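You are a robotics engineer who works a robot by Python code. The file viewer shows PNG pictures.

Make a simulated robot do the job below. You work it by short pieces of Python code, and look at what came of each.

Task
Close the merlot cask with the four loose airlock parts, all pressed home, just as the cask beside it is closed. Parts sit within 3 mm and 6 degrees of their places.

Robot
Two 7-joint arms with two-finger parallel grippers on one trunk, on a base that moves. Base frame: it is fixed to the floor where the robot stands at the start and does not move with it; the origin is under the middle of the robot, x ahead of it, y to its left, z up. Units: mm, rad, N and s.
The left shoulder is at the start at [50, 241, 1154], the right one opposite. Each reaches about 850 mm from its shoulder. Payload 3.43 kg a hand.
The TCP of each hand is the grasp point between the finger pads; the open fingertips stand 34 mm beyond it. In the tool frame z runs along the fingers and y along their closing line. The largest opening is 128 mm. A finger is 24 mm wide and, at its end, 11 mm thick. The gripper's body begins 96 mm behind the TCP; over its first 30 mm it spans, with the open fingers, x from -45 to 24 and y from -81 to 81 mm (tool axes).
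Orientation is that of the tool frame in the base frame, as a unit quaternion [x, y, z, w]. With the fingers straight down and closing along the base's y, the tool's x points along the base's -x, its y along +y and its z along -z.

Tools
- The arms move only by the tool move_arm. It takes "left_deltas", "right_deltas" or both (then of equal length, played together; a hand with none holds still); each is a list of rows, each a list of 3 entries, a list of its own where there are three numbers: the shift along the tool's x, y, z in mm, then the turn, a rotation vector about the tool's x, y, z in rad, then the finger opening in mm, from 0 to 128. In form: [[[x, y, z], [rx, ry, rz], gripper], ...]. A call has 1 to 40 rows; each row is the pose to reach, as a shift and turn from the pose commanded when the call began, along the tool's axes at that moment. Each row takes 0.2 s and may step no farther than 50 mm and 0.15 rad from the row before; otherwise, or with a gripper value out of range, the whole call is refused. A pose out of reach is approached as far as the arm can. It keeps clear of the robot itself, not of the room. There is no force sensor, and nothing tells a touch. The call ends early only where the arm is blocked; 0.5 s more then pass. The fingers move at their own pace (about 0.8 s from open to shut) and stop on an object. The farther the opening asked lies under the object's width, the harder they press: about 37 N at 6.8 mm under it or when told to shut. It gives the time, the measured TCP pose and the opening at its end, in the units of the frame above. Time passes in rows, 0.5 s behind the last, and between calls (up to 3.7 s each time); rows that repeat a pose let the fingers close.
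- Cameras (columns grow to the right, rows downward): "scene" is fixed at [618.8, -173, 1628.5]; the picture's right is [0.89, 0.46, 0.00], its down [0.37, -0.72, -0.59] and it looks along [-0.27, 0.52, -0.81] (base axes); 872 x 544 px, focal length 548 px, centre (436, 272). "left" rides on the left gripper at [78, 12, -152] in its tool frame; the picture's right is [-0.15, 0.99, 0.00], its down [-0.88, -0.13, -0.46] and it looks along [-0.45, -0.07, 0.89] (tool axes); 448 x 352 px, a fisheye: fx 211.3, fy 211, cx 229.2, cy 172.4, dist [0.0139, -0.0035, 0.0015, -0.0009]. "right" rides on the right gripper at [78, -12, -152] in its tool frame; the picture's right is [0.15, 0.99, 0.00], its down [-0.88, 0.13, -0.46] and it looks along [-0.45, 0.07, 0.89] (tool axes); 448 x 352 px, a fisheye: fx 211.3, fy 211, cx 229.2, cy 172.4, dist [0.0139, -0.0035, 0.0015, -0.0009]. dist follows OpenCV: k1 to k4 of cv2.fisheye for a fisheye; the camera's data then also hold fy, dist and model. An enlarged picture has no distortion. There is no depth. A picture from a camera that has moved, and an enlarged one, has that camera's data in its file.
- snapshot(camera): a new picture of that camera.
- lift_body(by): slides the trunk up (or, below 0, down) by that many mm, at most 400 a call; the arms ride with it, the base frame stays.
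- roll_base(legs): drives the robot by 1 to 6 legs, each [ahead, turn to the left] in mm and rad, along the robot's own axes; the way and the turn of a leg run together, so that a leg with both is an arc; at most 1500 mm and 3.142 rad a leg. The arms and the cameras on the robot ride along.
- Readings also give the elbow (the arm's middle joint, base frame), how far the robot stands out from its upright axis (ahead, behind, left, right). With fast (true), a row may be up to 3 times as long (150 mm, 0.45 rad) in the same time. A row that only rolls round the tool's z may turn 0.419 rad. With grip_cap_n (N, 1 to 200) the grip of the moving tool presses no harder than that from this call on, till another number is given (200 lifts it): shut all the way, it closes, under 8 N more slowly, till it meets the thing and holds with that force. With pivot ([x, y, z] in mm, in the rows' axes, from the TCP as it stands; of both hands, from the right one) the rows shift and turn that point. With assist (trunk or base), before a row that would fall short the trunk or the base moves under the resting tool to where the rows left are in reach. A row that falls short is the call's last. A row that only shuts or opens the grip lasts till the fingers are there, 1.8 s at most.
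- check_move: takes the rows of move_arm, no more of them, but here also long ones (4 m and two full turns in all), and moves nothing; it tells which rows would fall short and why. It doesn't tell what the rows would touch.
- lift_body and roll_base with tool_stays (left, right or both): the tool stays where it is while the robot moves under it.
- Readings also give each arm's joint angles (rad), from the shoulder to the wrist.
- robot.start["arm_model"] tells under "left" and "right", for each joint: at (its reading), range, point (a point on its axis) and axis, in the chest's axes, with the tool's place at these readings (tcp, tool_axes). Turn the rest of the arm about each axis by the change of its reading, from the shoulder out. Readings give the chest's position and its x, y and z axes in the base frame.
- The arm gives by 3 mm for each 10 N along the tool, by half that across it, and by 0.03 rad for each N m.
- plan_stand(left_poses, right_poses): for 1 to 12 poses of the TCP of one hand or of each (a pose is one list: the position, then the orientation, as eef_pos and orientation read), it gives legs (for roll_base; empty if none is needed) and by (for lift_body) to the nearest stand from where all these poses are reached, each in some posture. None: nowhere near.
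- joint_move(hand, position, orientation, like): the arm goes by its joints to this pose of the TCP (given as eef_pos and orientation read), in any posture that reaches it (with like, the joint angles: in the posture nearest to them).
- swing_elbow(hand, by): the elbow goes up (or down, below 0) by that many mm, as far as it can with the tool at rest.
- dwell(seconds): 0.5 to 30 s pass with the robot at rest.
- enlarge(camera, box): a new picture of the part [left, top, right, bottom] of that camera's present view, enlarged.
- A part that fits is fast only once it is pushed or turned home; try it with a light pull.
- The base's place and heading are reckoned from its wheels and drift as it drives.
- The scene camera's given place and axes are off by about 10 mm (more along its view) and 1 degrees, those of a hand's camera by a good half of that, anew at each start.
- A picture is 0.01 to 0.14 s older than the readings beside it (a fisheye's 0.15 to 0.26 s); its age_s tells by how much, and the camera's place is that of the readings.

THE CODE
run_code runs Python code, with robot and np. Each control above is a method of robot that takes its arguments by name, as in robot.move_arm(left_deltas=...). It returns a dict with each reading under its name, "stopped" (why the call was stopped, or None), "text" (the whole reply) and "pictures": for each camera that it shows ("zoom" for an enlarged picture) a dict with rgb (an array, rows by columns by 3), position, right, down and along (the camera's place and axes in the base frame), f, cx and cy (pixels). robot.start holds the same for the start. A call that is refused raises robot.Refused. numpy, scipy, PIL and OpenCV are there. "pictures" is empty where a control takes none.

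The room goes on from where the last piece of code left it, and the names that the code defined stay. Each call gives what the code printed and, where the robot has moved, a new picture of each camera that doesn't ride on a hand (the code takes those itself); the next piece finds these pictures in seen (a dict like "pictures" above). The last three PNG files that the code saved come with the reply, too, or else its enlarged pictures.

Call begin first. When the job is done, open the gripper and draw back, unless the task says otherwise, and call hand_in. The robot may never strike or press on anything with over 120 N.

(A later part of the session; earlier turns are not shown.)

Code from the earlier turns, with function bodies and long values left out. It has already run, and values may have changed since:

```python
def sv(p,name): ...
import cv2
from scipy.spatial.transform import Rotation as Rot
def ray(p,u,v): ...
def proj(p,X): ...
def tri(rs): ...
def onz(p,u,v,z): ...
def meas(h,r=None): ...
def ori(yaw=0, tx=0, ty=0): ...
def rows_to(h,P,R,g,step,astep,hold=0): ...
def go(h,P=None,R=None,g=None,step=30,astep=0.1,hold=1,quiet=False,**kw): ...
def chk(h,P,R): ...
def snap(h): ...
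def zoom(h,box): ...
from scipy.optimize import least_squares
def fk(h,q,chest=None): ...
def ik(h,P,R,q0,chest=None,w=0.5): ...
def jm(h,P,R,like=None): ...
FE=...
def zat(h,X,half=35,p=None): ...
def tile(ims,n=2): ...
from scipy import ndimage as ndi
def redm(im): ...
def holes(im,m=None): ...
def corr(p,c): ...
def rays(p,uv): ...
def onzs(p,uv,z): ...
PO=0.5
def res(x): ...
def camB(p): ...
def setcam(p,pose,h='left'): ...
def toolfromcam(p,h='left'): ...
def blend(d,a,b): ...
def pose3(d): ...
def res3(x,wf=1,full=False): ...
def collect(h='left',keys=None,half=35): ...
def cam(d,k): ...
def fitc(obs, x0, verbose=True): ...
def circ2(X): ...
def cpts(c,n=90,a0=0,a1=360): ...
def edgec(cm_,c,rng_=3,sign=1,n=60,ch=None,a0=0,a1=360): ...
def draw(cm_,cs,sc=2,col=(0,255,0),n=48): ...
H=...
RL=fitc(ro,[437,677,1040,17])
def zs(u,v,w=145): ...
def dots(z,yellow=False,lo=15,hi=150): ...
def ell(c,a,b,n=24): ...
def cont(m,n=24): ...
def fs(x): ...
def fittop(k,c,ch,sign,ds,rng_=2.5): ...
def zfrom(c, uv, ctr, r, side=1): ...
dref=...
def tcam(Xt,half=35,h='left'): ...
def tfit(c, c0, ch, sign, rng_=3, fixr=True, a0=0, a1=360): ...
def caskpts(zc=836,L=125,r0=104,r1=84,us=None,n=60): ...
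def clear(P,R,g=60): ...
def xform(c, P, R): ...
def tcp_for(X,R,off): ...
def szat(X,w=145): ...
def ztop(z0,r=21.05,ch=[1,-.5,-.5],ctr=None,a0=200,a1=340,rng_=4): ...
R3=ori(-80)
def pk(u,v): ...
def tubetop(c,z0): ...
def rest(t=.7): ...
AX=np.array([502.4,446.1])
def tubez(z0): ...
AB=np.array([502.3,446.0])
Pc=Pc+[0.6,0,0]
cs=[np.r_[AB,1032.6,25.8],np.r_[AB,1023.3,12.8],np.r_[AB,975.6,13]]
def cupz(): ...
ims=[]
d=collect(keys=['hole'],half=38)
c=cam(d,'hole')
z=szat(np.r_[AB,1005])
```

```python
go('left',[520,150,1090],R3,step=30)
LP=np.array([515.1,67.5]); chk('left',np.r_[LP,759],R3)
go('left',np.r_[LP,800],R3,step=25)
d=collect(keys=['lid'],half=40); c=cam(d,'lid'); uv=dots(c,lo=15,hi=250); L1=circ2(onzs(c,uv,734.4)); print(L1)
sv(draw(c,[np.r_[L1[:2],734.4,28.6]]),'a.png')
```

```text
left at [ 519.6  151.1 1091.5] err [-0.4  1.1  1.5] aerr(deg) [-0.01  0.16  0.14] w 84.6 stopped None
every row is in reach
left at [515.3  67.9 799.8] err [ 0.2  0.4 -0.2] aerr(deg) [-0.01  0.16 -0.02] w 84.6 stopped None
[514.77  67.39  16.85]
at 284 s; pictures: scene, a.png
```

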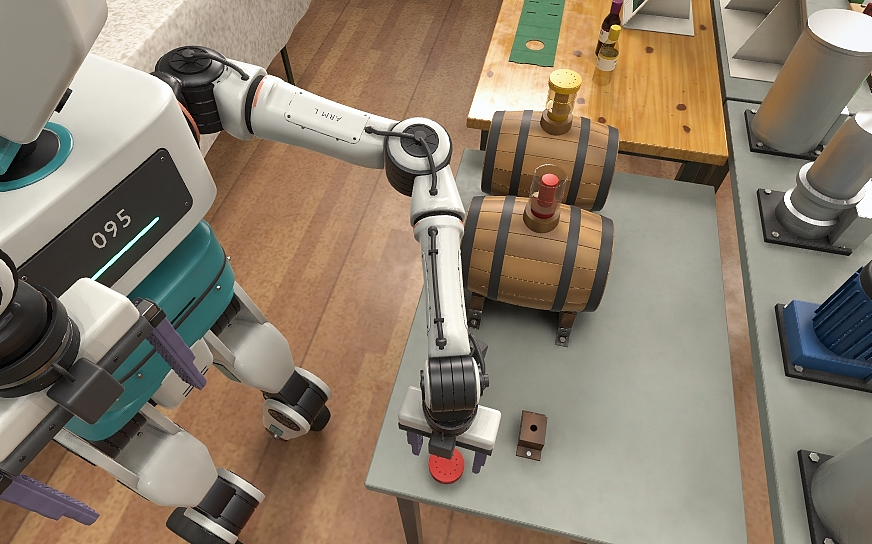

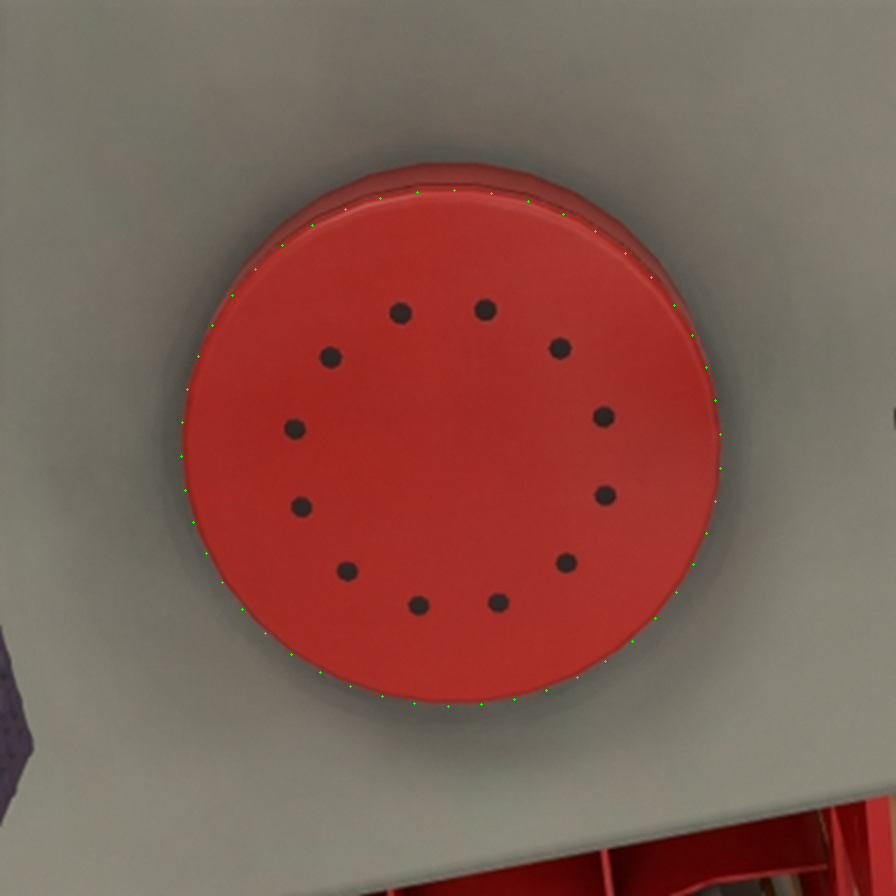

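```python
def lidpose(c,z0):
    uv=dots(c,lo=15,hi=300)
    def f(x):
        q=xform(c,x[:3],Rot.from_rotvec([x[3],x[4],0])); X=onzs(q,uv,0); a=np.arctan2(X[:,1],X[:,0]); a0=np.angle(np.exp(12j*a).mean())/12
        k=np.round((a-a0)/(np.pi/6)); aa=a0+k*np.pi/6
        return np.r_[X[:,0]-16.92*np.cos(aa),X[:,1]-16.92*np.sin(aa)]
    c0=circ2(onzs(c,uv,z0)); s=least_squares(f,[c0[0],c0[1],z0,0,0],x_scale=[1,1,1,.01,.01])
    print('lid',s.x[:3],'tilt deg',np.degrees(s.x[3:]),'rms',np.std(s.fun).round(3)); return s.x
go('left',[514.9,67.4,770],R3,step=8)
go('left',[514.9,67.4,759],R3,step=3); rest(1)
c=tcam([0,0,25],48); t=lidpose(c,24.6)
if np.hypot(*t[:2])<1.5:
    go('left',g=65,hold=4,grip_cap_n=25)
    go('left',g=0,hold=7); rest(.5)
    c=tcam([0,0,25],48); t=lidpose(c,24.6)
    go('left',[514.9,67.4,800],R3,step=6); rest()
    c=tcam([0,0,25],48); t=lidpose(c,24.6)
sv(draw(c,[np.r_[t[:3],28.6]]),'a.png')
```

```text
left at [514.2  67.3 769.4] err [-0.7 -0.1 -0.6] aerr(deg) [-0.01  0.16 -0.02] w 84.6 stopped None
left at [514.7  68.  758.4] err [-0.2  0.6 -0.6] aerr(deg) [-0.01  0.16 -0.02] w 84.6 stopped None
lid [-0.97  0.04 26.27] tilt deg [-0.01  0.08] rms 0.016
left at [515.   68.  758.8] err [ 0.1  0.6 -0.2] aerr(deg) [-0.01  0.16 -0.02] w 65.3 stopped None
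left at [515.   68.1 758.8] err [ 0.1  0.7 -0.2] aerr(deg) [-0.01  0.16 -0.02] w 56.4 stopped None
lid [-1.02  0.02 26.12] tilt deg [-0.14  0.21] rms 0.012
left at [514.3  66.2 799.2] err [-0.6 -1.2 -0.8] aerr(deg) [-0.01  0.16  0.14] w 56.4 stopped None
lid [-1.06  0.01 26.19] tilt deg [-0.14  0.25] rms 0.014
at 296 s; pictures: scene, a.png
```

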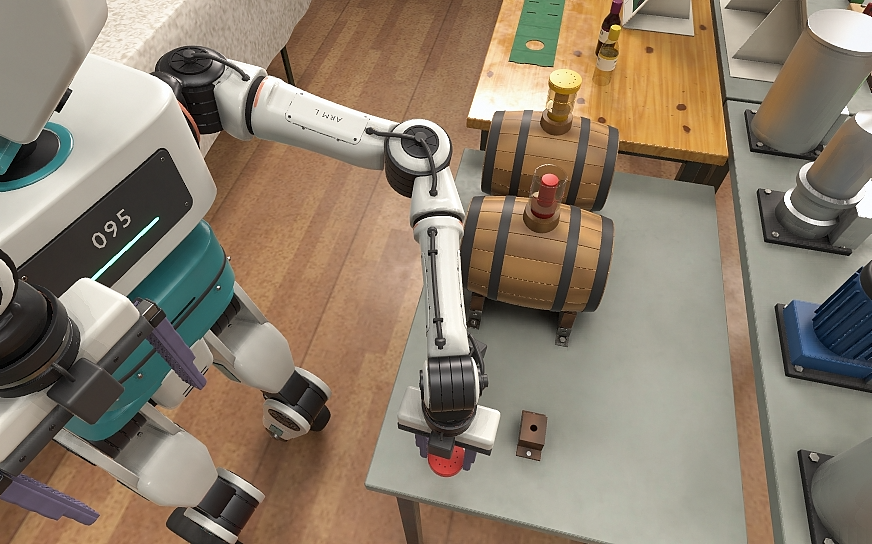

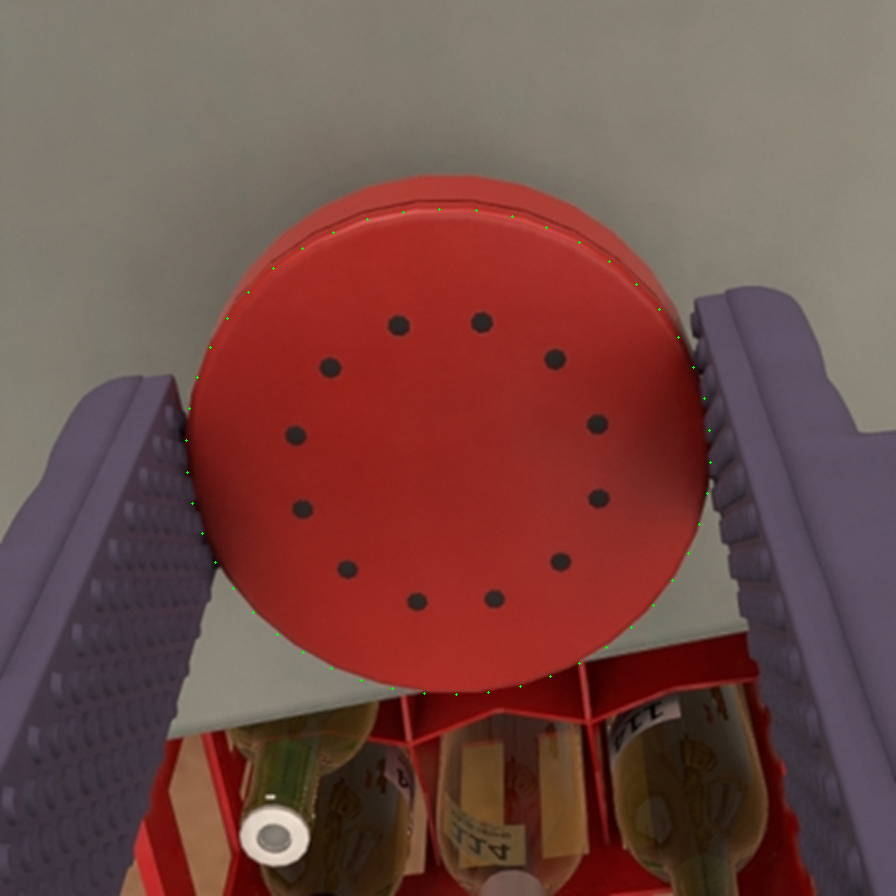

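```python
OFFL=np.array([-0.8,0,0]); R4=ori(10)
go('left',[520,130,1105],R3,step=30)
go('left',[510,300,1105],R4,step=30,astep=.12)
Pl=np.r_[AB,0]-R4.apply(OFFL)
r=go('left',Pl+[0,0,1105],R4,step=25); print(r['left_joint angles'])
go('left',Pl+[0,0,1076],R4,step=5)
FE['hole']=np.r_[AB,1025]
d=collect(keys=['hole'],half=50); c=cam(d,'hole'); z=szat(np.r_[AB,1015])
cs=[np.r_[AB,1032.6,25.8],np.r_[AB,1076-26,28.6],np.r_[AB,1076-38.5,28.6],np.r_[AB,1003,26]]
sv(np.hstack([draw(c,cs),draw(z,cs,2)[100:996,450:1350]]),'a.png')
t=lidpose(c,1050)
```

```text
left at [ 518.7  130.8 1106.4] err [-1.3  0.8  1.4] aerr(deg) [-0.01  0.16 -0.02] w 56.4 stopped None
left at [ 510.5  300.6 1105.2] err [0.5 0.6 0.2] aerr(deg) [-0.1  -0.12 -0.13] w 56.4 stopped None
left at [ 501.7  445.8 1103.7] err [ 0.19 -0.06 -1.3 ] aerr(deg) [ 0.12 -0.1   0.21] w 56.4 stopped None
[1.997, 1.002, -1.693, 1.225, 1.705, -1.873, 0.408]
left at [ 500.9  445.7 1074.7] err [-0.61 -0.16 -1.3 ] aerr(deg) [0.23 0.02 0.21] w 56.4 stopped None
lid [ 501.96  445.87 1049.4 ] tilt deg [0.26 0.31] rms 0.018
at 305 s; pictures: scene, a.png
```

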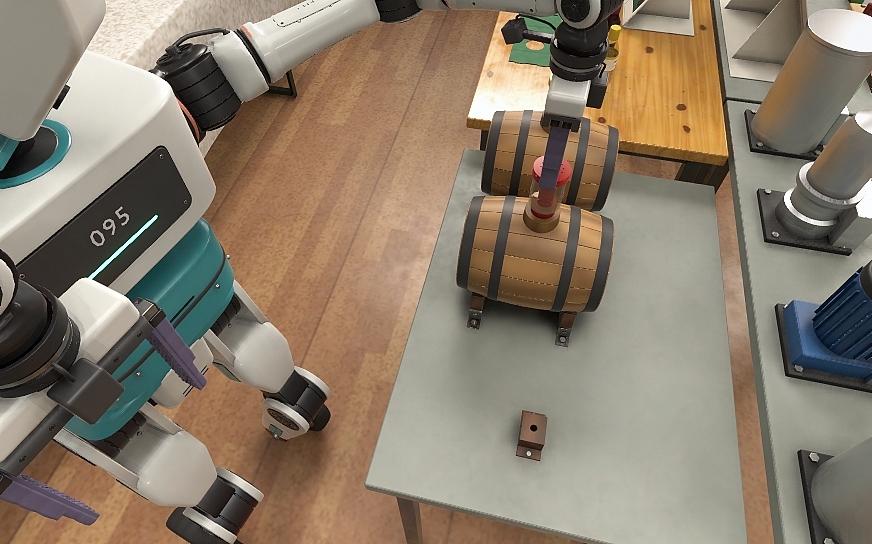

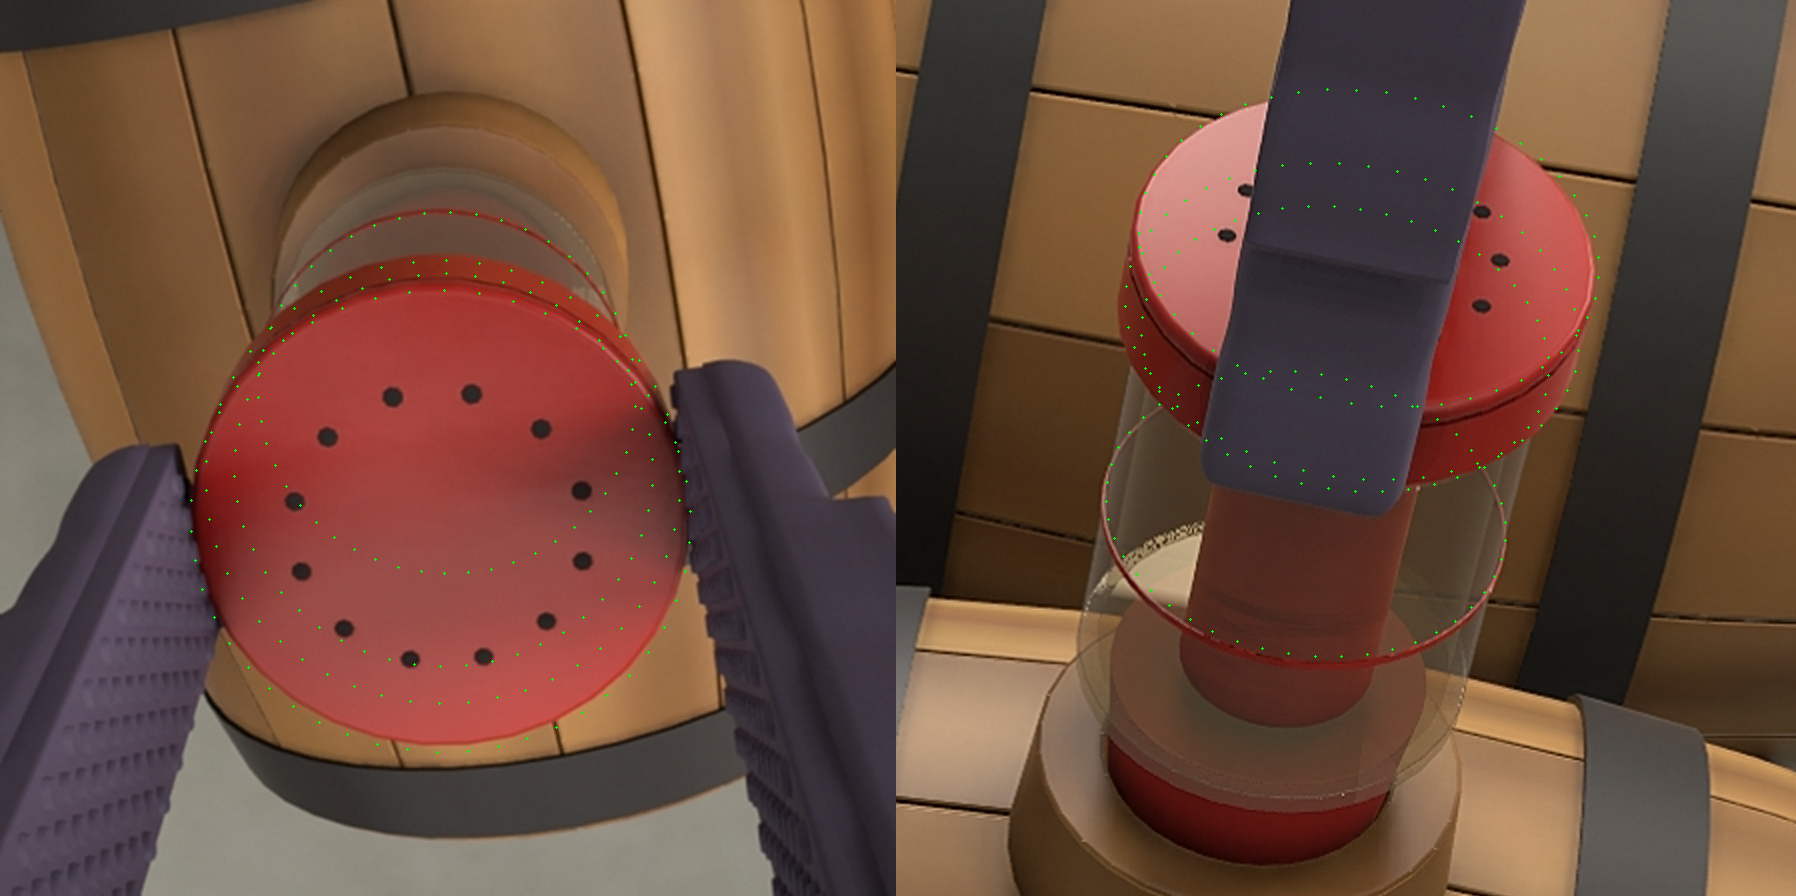

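```python
def lidz(z0):
    z=szat(np.r_[AB,1015]); g=z['rgb'].astype(float)
    bh=cv2.morphologyEx(g[...,0],cv2.MORPH_BLACKHAT,np.ones((15,15))); m=(bh>55)&(g.max(2)<110); lab,n=ndi.label(m); uv=[]
    for i,sl in enumerate(ndi.find_objects(lab),1):
        yy,xx=np.nonzero(lab==i)
        if 20<len(xx)<90 and np.ptp(xx)<13 and np.ptp(yy)<10: uv.append((xx.mean(),yy.mean()))
    uv=np.array(uv); X=onzs(z,uv,z0); uv=uv[np.hypot(*(X[:,:2]-AB).T)<24]
    f=lambda x:np.hypot(*(onzs(z,uv,x[1])[:,:2]-[x[0],AB[1]]).T)-16.95
    s=least_squares(f,[AB[0],z0],loss='soft_l1',f_scale=.3); return s.x,len(uv),z
print(lidz(1049)[:2])
Pl=Pl+[0.45,0,0]; ims=[]
for zt in (1072.5,1069,1066,1063,1061):
    r=go('left',Pl+[0,0,zt],R4,step=1.5,hold=2,quiet=True); P=meas('left')[0]
    x,n,z=lidz(P[2]-26); print('cmd',zt,'tcp',P,'lid',x,n,'give',round(x[1]+26.6-zt,1)); ims.append(draw(z,[np.r_[AB,1035.6,28.6]],1)[0:480,220:660])
    if P[2]-zt>3.5: break
sv(tile(ims,3),'a.png')
```

```text
(array([ 501.7 , 1049.46]), 5)
cmd 1072.5 tcp [ 502.6  445.3 1073.8] lid [ 502.45 1046.7 ] 5 give 0.8
cmd 1069 tcp [ 501.   445.5 1069.4] lid [ 502.38 1042.66] 5 give 0.3
cmd 1066 tcp [ 501.3  445.3 1066.1] lid [ 502.31 1039.66] 5 give 0.3
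cmd 1063 tcp [ 501.2  446.3 1063.5] lid [ 502.29 1036.44] 5 give 0.0
cmd 1061 tcp [ 501.1  446.2 1063.4] lid [ 502.26 1036.3 ] 5 give 1.9
at 310 s; pictures: scene, a.png
```

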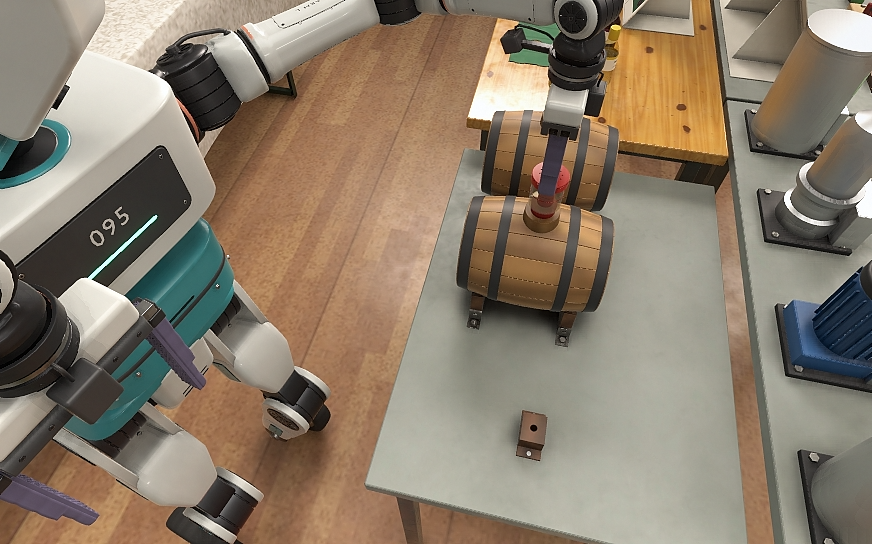

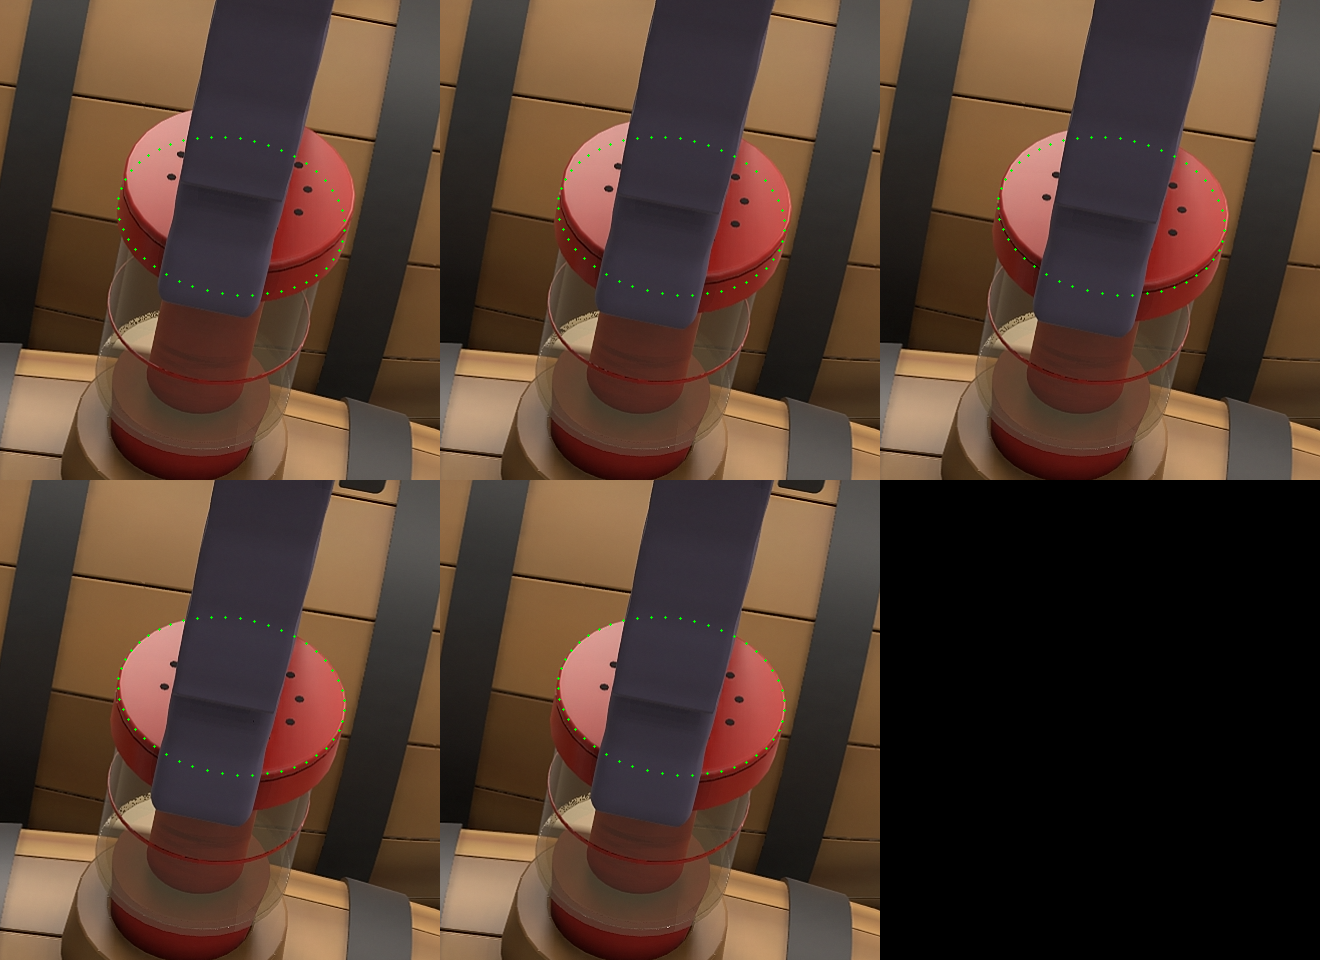

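```python
for zt in (1059.5,1058.3,1057.3):
    r=go('left',Pl+[0,0,zt],R4,step=1.5,hold=3,quiet=True); P=meas('left')[0]
    x,n,z=lidz(1036); print('cmd',zt,'tcp',P,'lid',x,n,'give',round(x[1]+26.6-zt,1))
    if x[1]<1035.2: break
sv(draw(z,[np.r_[AB,1035.6,28.6],np.r_[AB,972.6,21.05]],2)[:,400:1400],'a.png')
```

```text
left at [ 501.   446.2 1063.4] err [-0.96  0.34  3.9 ] aerr(deg) [ 0.24 -0.09  0.21] w 56.4 stopped None
cmd 1059.5 tcp [ 501.   446.2 1063.4] lid [ 502.2  1036.26] 5 give 3.4
left at [ 501.   446.  1063.4] err [-0.96  0.14  5.1 ] aerr(deg) [ 0.36 -0.2   0.33] w 56.4 stopped None
cmd 1058.3 tcp [ 501.   446.  1063.4] lid [ 502.15 1036.11] 5 give 4.4
left at [ 502.2  446.5 1062.8] err [0.24 0.64 5.5 ] aerr(deg) [ 0.36 -0.2   0.33] w 56.4 stopped None
cmd 1057.3 tcp [ 502.2  446.5 1062.8] lid [ 502.1  1035.87] 5 give 5.2
at 313 s; pictures: scene, a.png
```

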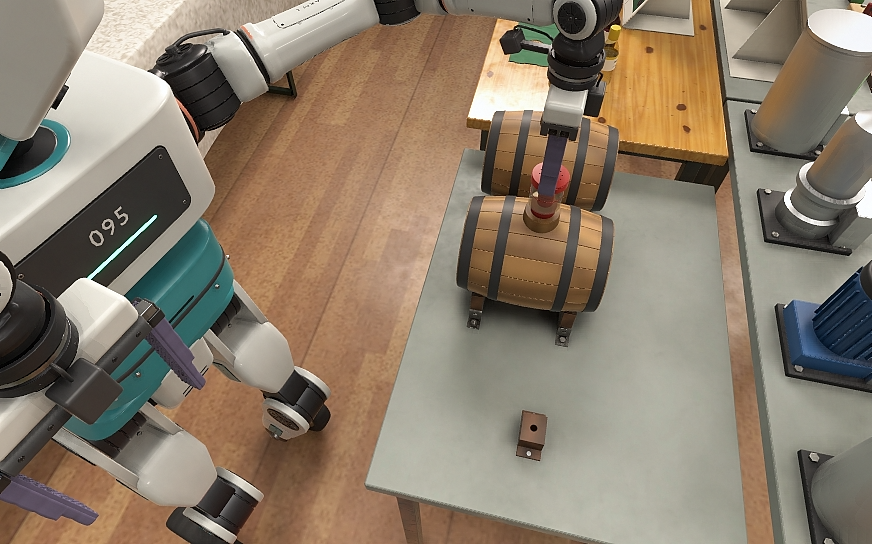

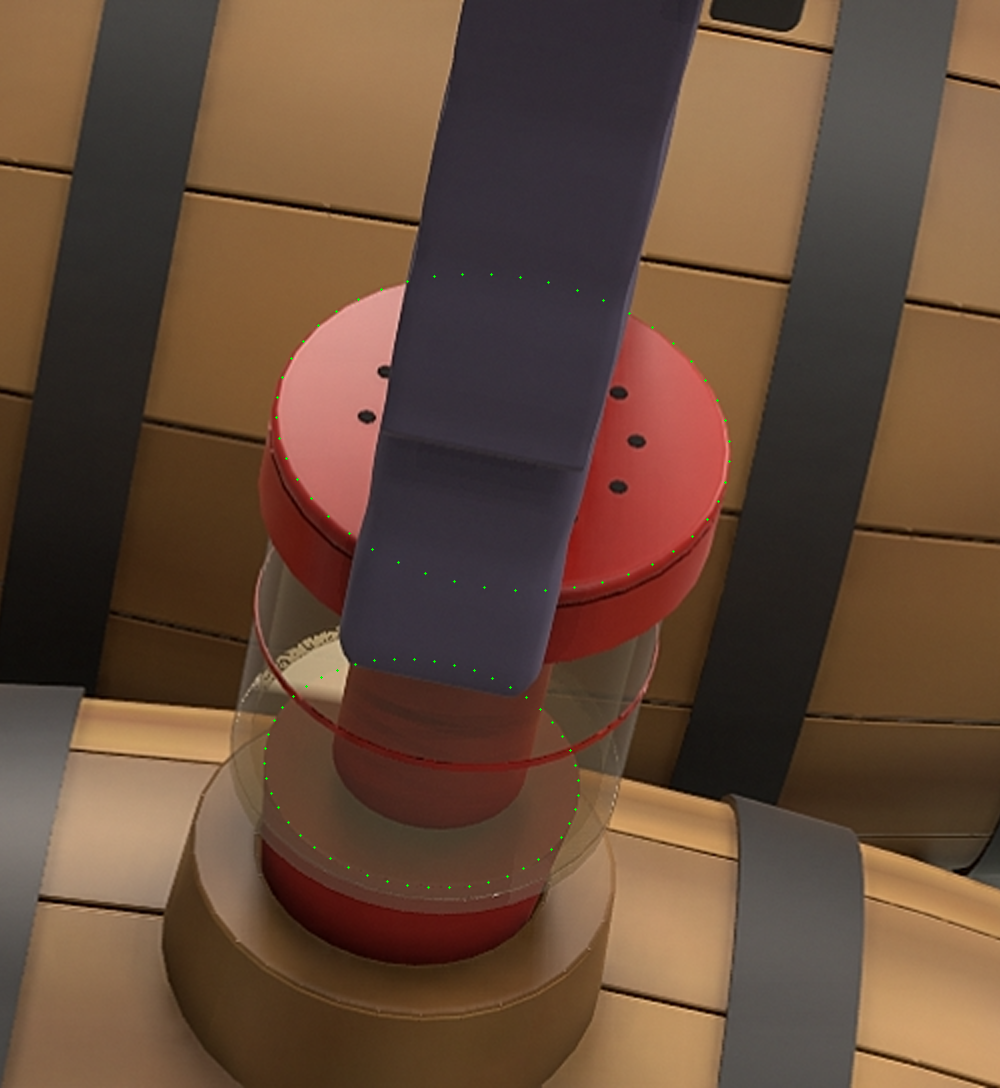

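```python
go('left',Pl+[0,0,1062],R4,step=2,hold=2)
go('left',g=84,hold=5)
go('left',Pl+[0,0,1110],R4,step=8)
d=collect(keys=['hole'],half=40); c=cam(d,'hole'); t=lidpose(c,1036); print(lidz(1036)[:2])
go('left',[370,430,1110],ori(0),g=128,step=25)
Pv=np.array([330,670,1010.])+np.r_[H[:2]-RL[:2],0]; Rv=ori(0,0,-58)
P1=np.array([330,427,1060.]); go('left',P1,ori(0,0,-30),astep=.1)
rr=chk('left',Pv,Rv); print(Pv,clear(Pv,Rv,128))
if 'every row is in reach' in rr['text']:
    go('left',Pv,Rv,astep=.08,step=15)
    FE['hole']=np.r_[H[:2],990]; dm=collect(keys=['hole'],half=45); cm_=cam(dm,'hole'); cr=cam(dref,'ref')
    mk=lambda A:[np.r_[A[:2],1037,28.6],np.r_[A[:2],974,21.05],np.r_[A[:2],955.9,28.7]]
    sv(np.hstack([draw(cr,mk(RL))[::-1,::-1],draw(cm_,mk(H))[::-1,::-1]]),'a.png')
```

```text
left at [ 502.3  446.6 1062.8] err [0.34 0.74 0.8 ] aerr(deg) [ 0.35 -0.08  0.33] w 56.4 stopped None
left at [ 501.3  446.3 1062.4] err [-0.66  0.44  0.4 ] aerr(deg) [ 0.36 -0.2   0.33] w 84.6 stopped None
left at [ 501.   445.2 1109.7] err [-0.96 -0.66 -0.3 ] aerr(deg) [ 0.24 -0.09  0.1 ] w 84.6 stopped None
lid [ 502.51  445.46 1036.42] tilt deg [0.56 0.08] rms 0.014
(array([ 502.16, 1035.46]), 9)
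left at [ 369.4  430.4 1109.7] err [-0.6  0.4 -0.3] aerr(deg) [-0.11 -0.11  0.  ] w 127.9 stopped None
left at [ 330.5  427.2 1059.9] err [ 0.5  0.2 -0.1] aerr(deg) [ 0.13 -0.27  0.39] w 127.9 stopped None
every row is in reach
[ 388.6   427.11 1010.  ] [147.43 169.31 173.37  51.67 168.19]
left at [ 388.2  426.4 1011.6] err [-0.4  -0.71  1.6 ] aerr(deg) [ 0.   -0.15  0.  ] w 127.9 stopped None
at 324 s; pictures: scene, a.png
```

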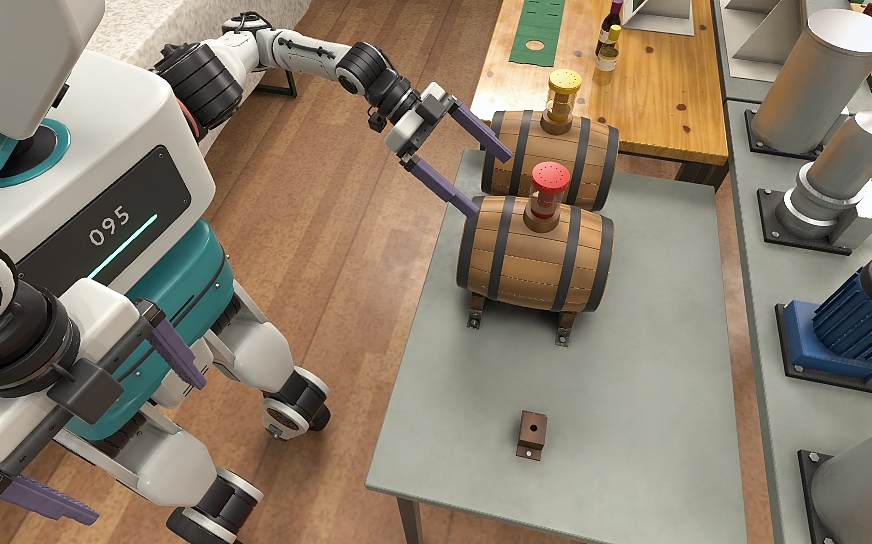

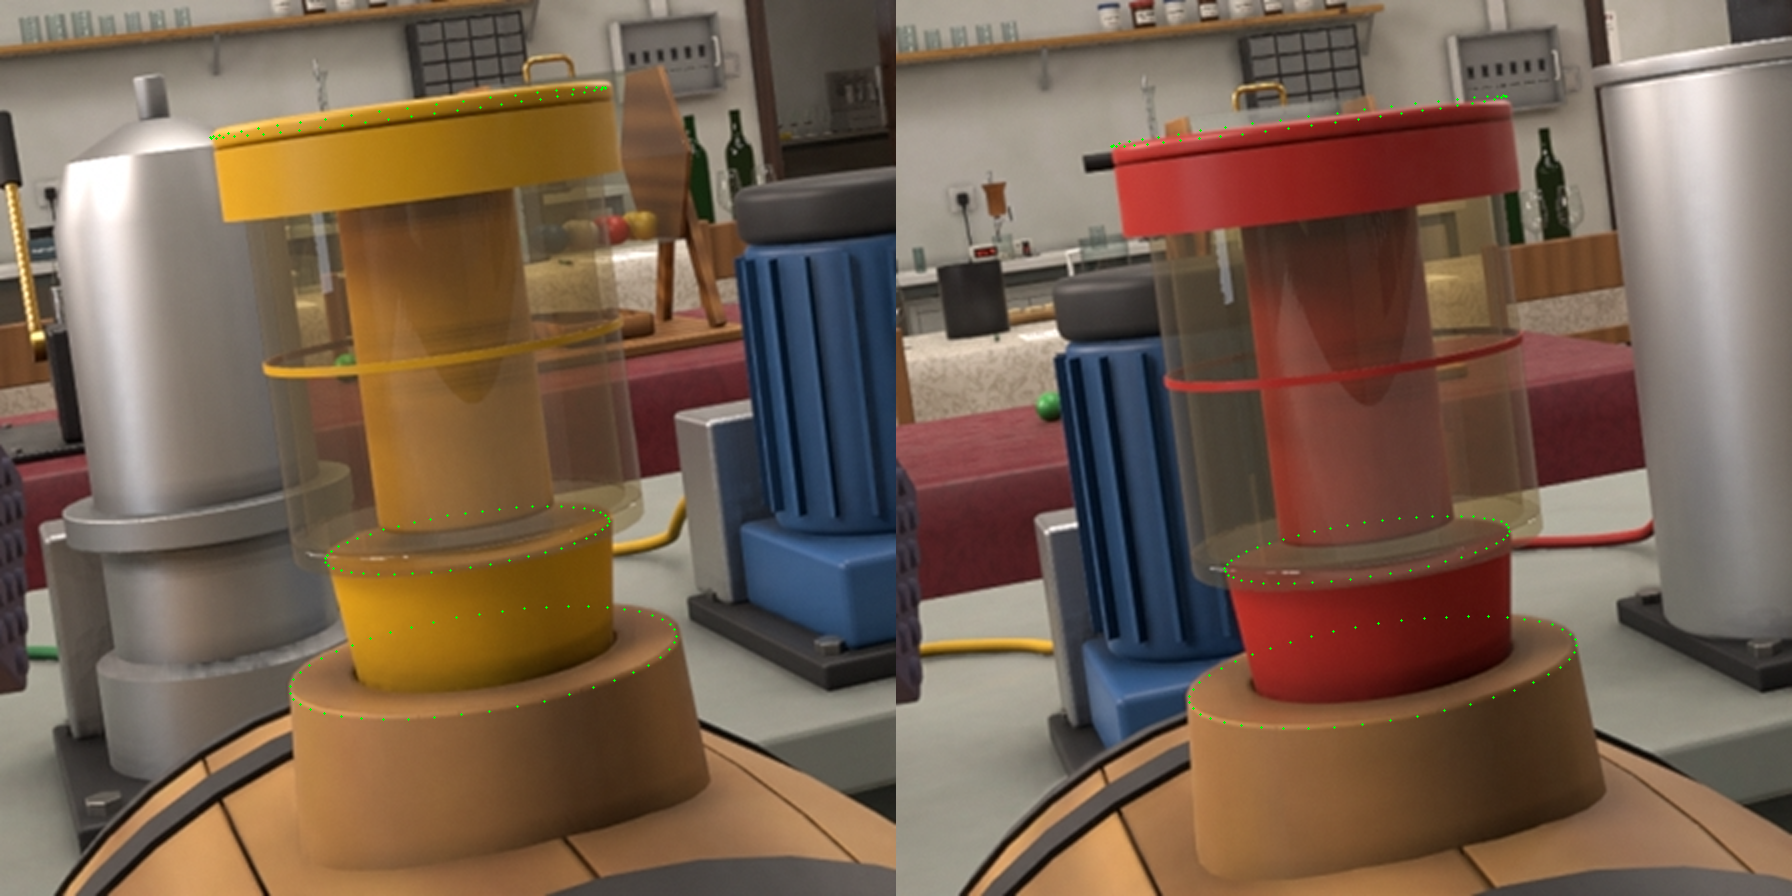

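```python
go('left',P1,ori(0,0,-30),astep=.08,step=15)
go('left',[370,430,1110],ori(0),astep=.1,g=84)
go('left',np.r_[AB,1110],R3,step=25,astep=.12)
go('left',np.r_[AB,1059],R3,step=6); rest(1)
c=tcam([0,0,24],48); t=lidpose(c,23.5)
Pg=np.r_[AB,1059]+R3.apply([t[0],t[1],0]); print(Pg)
go('left',Pg,R3,g=65,hold=4)
go('left',g=0,hold=7,grip_cap_n=20); rest(.5)
def linez(z):
    c=np.r_[AB,1002.5,26]; im=z['rgb'].astype(float); g=im[...,0]-im[...,1]; zs_=np.linspace(998,1012,141)
    sc=[ndi.map_coordinates(g,(proj(z,cpts([AB[0],AB[1],q,26],40,235,325))-PO).T[::-1],order=1).mean() for q in zs_]
    return zs_[np.argmax(ndi.gaussian_filter1d(sc,2))]
x0,n,z=lidz(1036); print('start',x0,n,linez(z))
for dz in (.75,1.5):
    go('left',Pg+[0,0,dz],R3,step=1,hold=3,quiet=True); x,n,z=lidz(1036); print(dz,meas('left')[0],x,n,linez(z))
    if x[1]-x0[1]>.9: break
sv(draw(z,[],2)[:,400:1400],'a.png')
```

```text
left at [ 330.3  426.8 1060.8] err [ 0.3 -0.2  0.8] aerr(deg) [0.11 0.09 0.03] w 127.9 stopped None
left at [ 368.8  429.3 1110.3] err [-1.2 -0.7  0.3] aerr(deg) [ 0.11  0.   -0.23] w 86.4 stopped None
left at [ 502.   445.3 1109.2] err [-0.3 -0.7 -0.8] aerr(deg) [-0.07 -0.09 -0.02] w 84.1 stopped None
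left at [ 501.4  446.6 1058.2] err [-0.9  0.6 -0.8] aerr(deg) [-0.07 -0.09 -0.02] w 84.1 stopped None
lid [-0.91  0.46 22.25] tilt deg [-0.08  0.68] rms 0.019
[ 502.91  445.18 1059.  ]
left at [ 502.   445.4 1059. ] err [-0.91  0.22  0.  ] aerr(deg) [-0.07 -0.09 -0.02] w 65.3 stopped None
left at [ 502.   445.4 1059. ] err [-0.91  0.22  0.  ] aerr(deg) [-0.07 -0.09 -0.02] w 56.7 stopped None
start [ 502.06 1035.6 ] 12 1000.9
0.75 [ 502.1  445.5 1059. ] [ 502.09 1035.64] 12 1000.9
1.5 [ 503.   444.6 1061.7] [ 502.17 1037.65] 12 1000.9
at 340 s; pictures: scene, a.png
```

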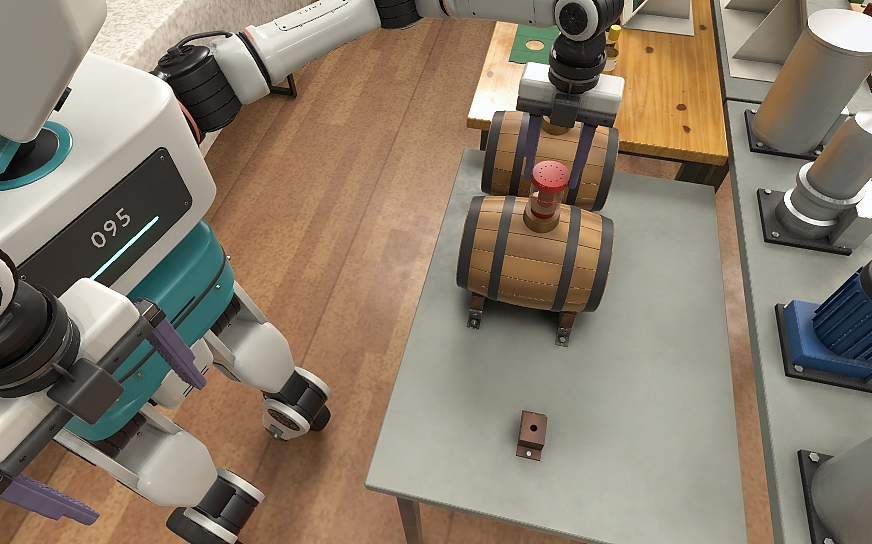

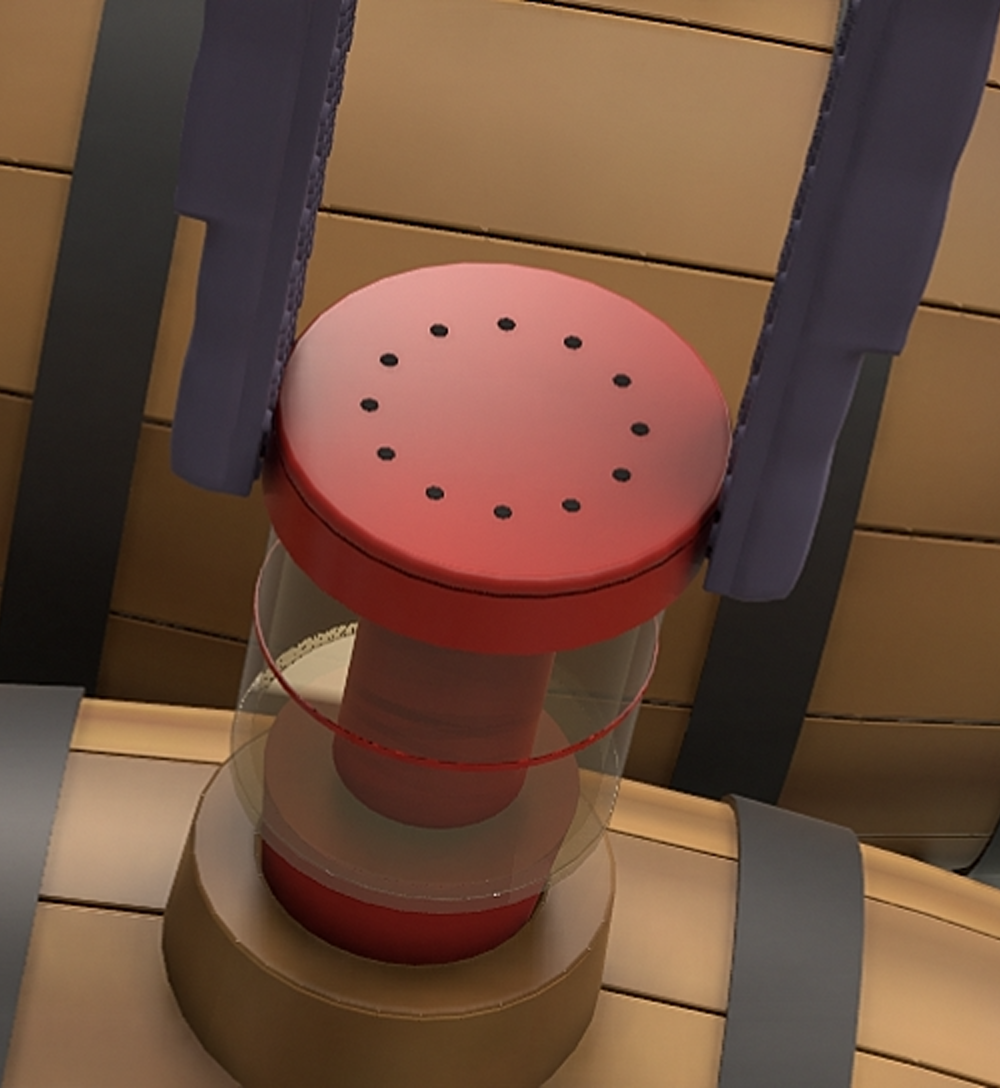

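```python
for dz in (2.25,3,3.75,3,2.25,1.5,2.25,3):
    go('left',Pg+[0,0,dz],R3,step=1,hold=3,quiet=True); x,n,z=lidz(1038); print(dz,meas('left')[0],x,round(x[1]-x0[1],2),linez(z))
```

```text
2.25 [ 502.9  444.7 1061.8] [ 502.18 1037.64] 2.04 1000.9
3 [ 502.5  445.2 1061.6] [ 502.21 1038.71] 3.11 1001.0
3.75 [ 501.9  445.2 1063.6] [ 502.25 1039.68] 4.08 1001.0
3 [ 503.   444.9 1062.5] [ 502.3  1038.56] 2.96 1001.0
2.25 [ 502.1  446.2 1062.5] [ 502.3  1037.52] 1.92 1001.0
1.5 [ 502.1  446.2 1062.5] [ 502.29 1037.61] 2.0 1000.9
2.25 [ 502.1  446.2 1062.6] [ 502.31 1037.6 ] 2.0 1000.9
3 [ 502.6  445.8 1062.1] [ 502.31 1038.65] 3.05 1001.0
at 347 s; pictures: scene, 596_zoom.png, 598_zoom.png, 600_zoom.png
```

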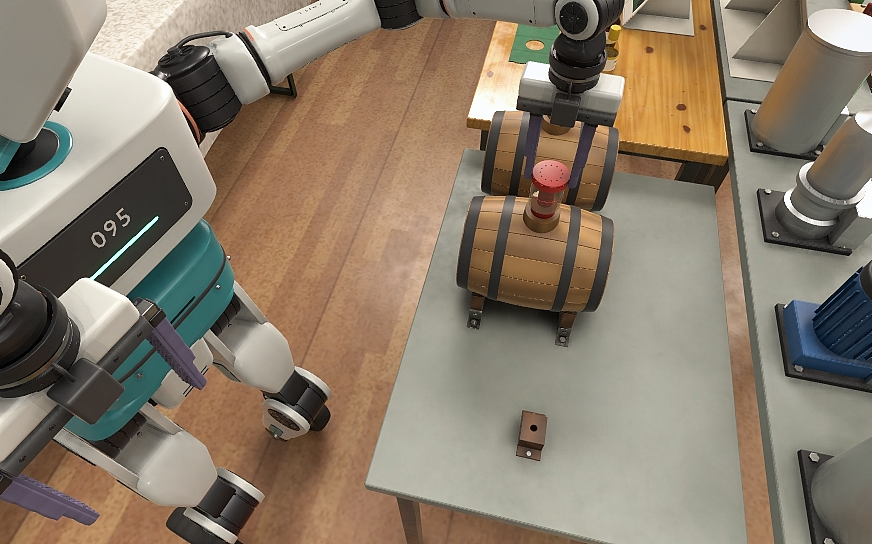

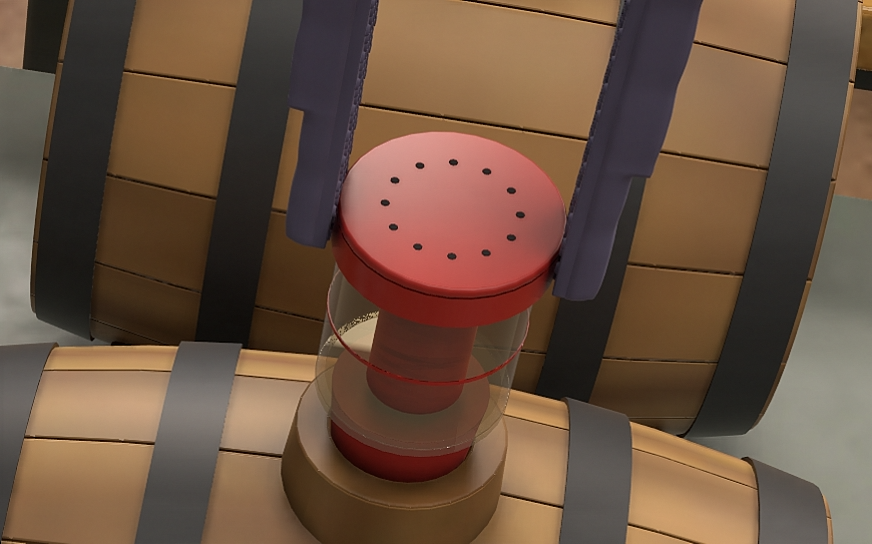

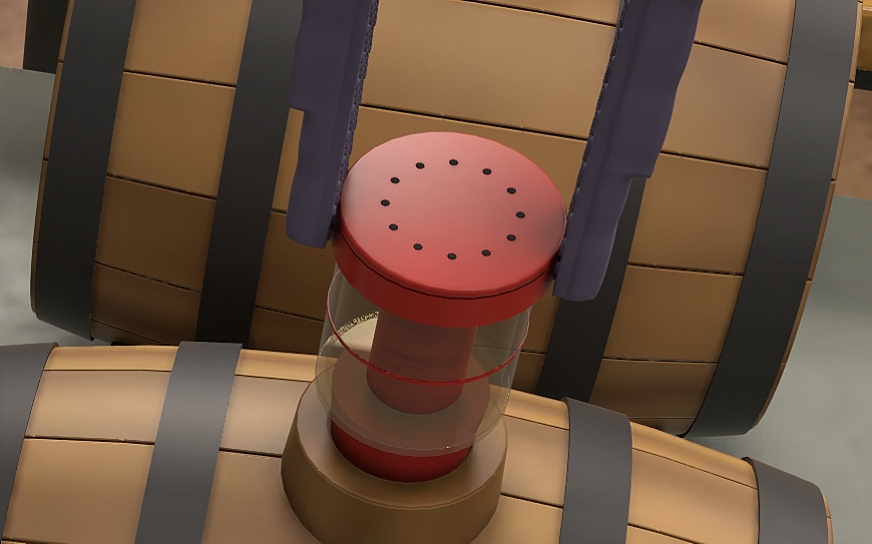

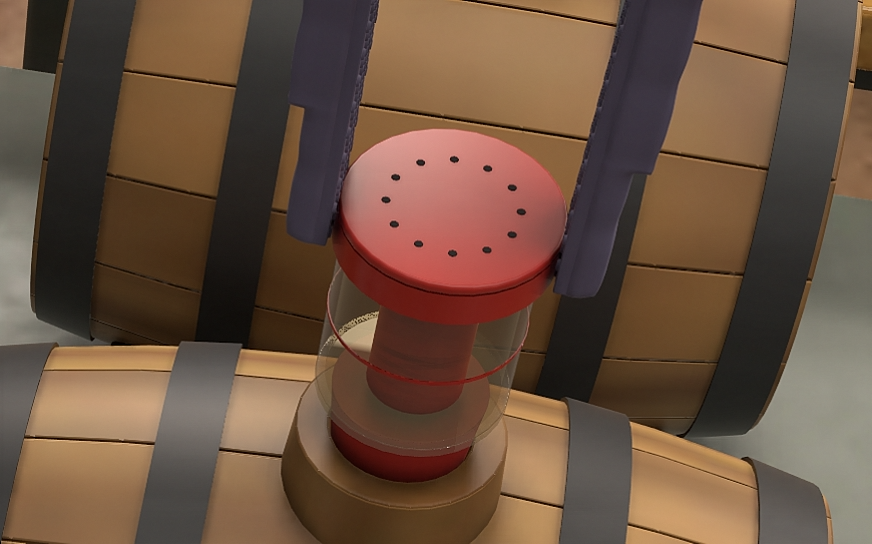

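```python
for dz in (0,-2,-3.5,-4.5):
    go('left',Pg+[0,0,dz],R3,step=1,hold=4,quiet=True); x,n,z=lidz(1036); print(dz,meas('left')[0],x,n,linez(z))
    if linez(z)<1000.6: break
go('left',Pg+[0,0,-1],R3,step=1.5,hold=2)
go('left',g=84,hold=5)
go('left',np.r_[AB,1110],R3,step=6)
FE['hole']=np.r_[AB,1025]
d=collect(keys=['hole'],half=40); c=cam(d,'hole'); t=lidpose(c,1036); x,n,z=lidz(1036); print(x,n,linez(z),cupz()[0])
sv(np.hstack([draw(c,[]),draw(z,[np.r_[AB,972.6,21.05],np.r_[AB,975.6,13]],2)[150:1046,450:1350]]),'a.png')
```

```text
0 [ 502.1  445.7 1059.4] [ 502.37 1035.58] 12 1000.9
-2 [ 502.   445.6 1059.4] [ 502.27 1035.5 ] 12 1000.9
left at [ 501.9  445.5 1059.3] err [-1.01  0.32  3.8 ] aerr(deg) [ 0.01 -0.16 -0.02] w 56.7 stopped None
-3.5 [ 501.9  445.5 1059.3] [ 502.21 1035.36] 12 1000.9
left at [ 501.8  445.3 1059.3] err [-1.11  0.12  4.8 ] aerr(deg) [ 0.19 -0.31  0.07] w 56.7 stopped None
-4.5 [ 501.8  445.3 1059.3] [ 502.07 1035.22] 12 1000.7
left at [ 501.9  445.4 1059.3] err [-1.01  0.22  1.3 ] aerr(deg) [ 0.1  -0.24  0.07] w 56.7 stopped None
left at [ 502.9  445.  1057.1] err [-0.01 -0.18 -0.9 ] aerr(deg) [ 0.1  -0.24  0.07] w 83.6 stopped None
left at [ 501.4  446.3 1110.4] err [-0.9  0.3  0.4] aerr(deg) [ 0.1  -0.24  0.07] w 83.6 stopped None
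lid [ 502.99  445.47 1036.79] tilt deg [ 0.59 -0.16] rms 0.016
[ 502.11 1035.24] 12 1000.8 975.6749399516071
at 358 s; pictures: scene, a.png
```

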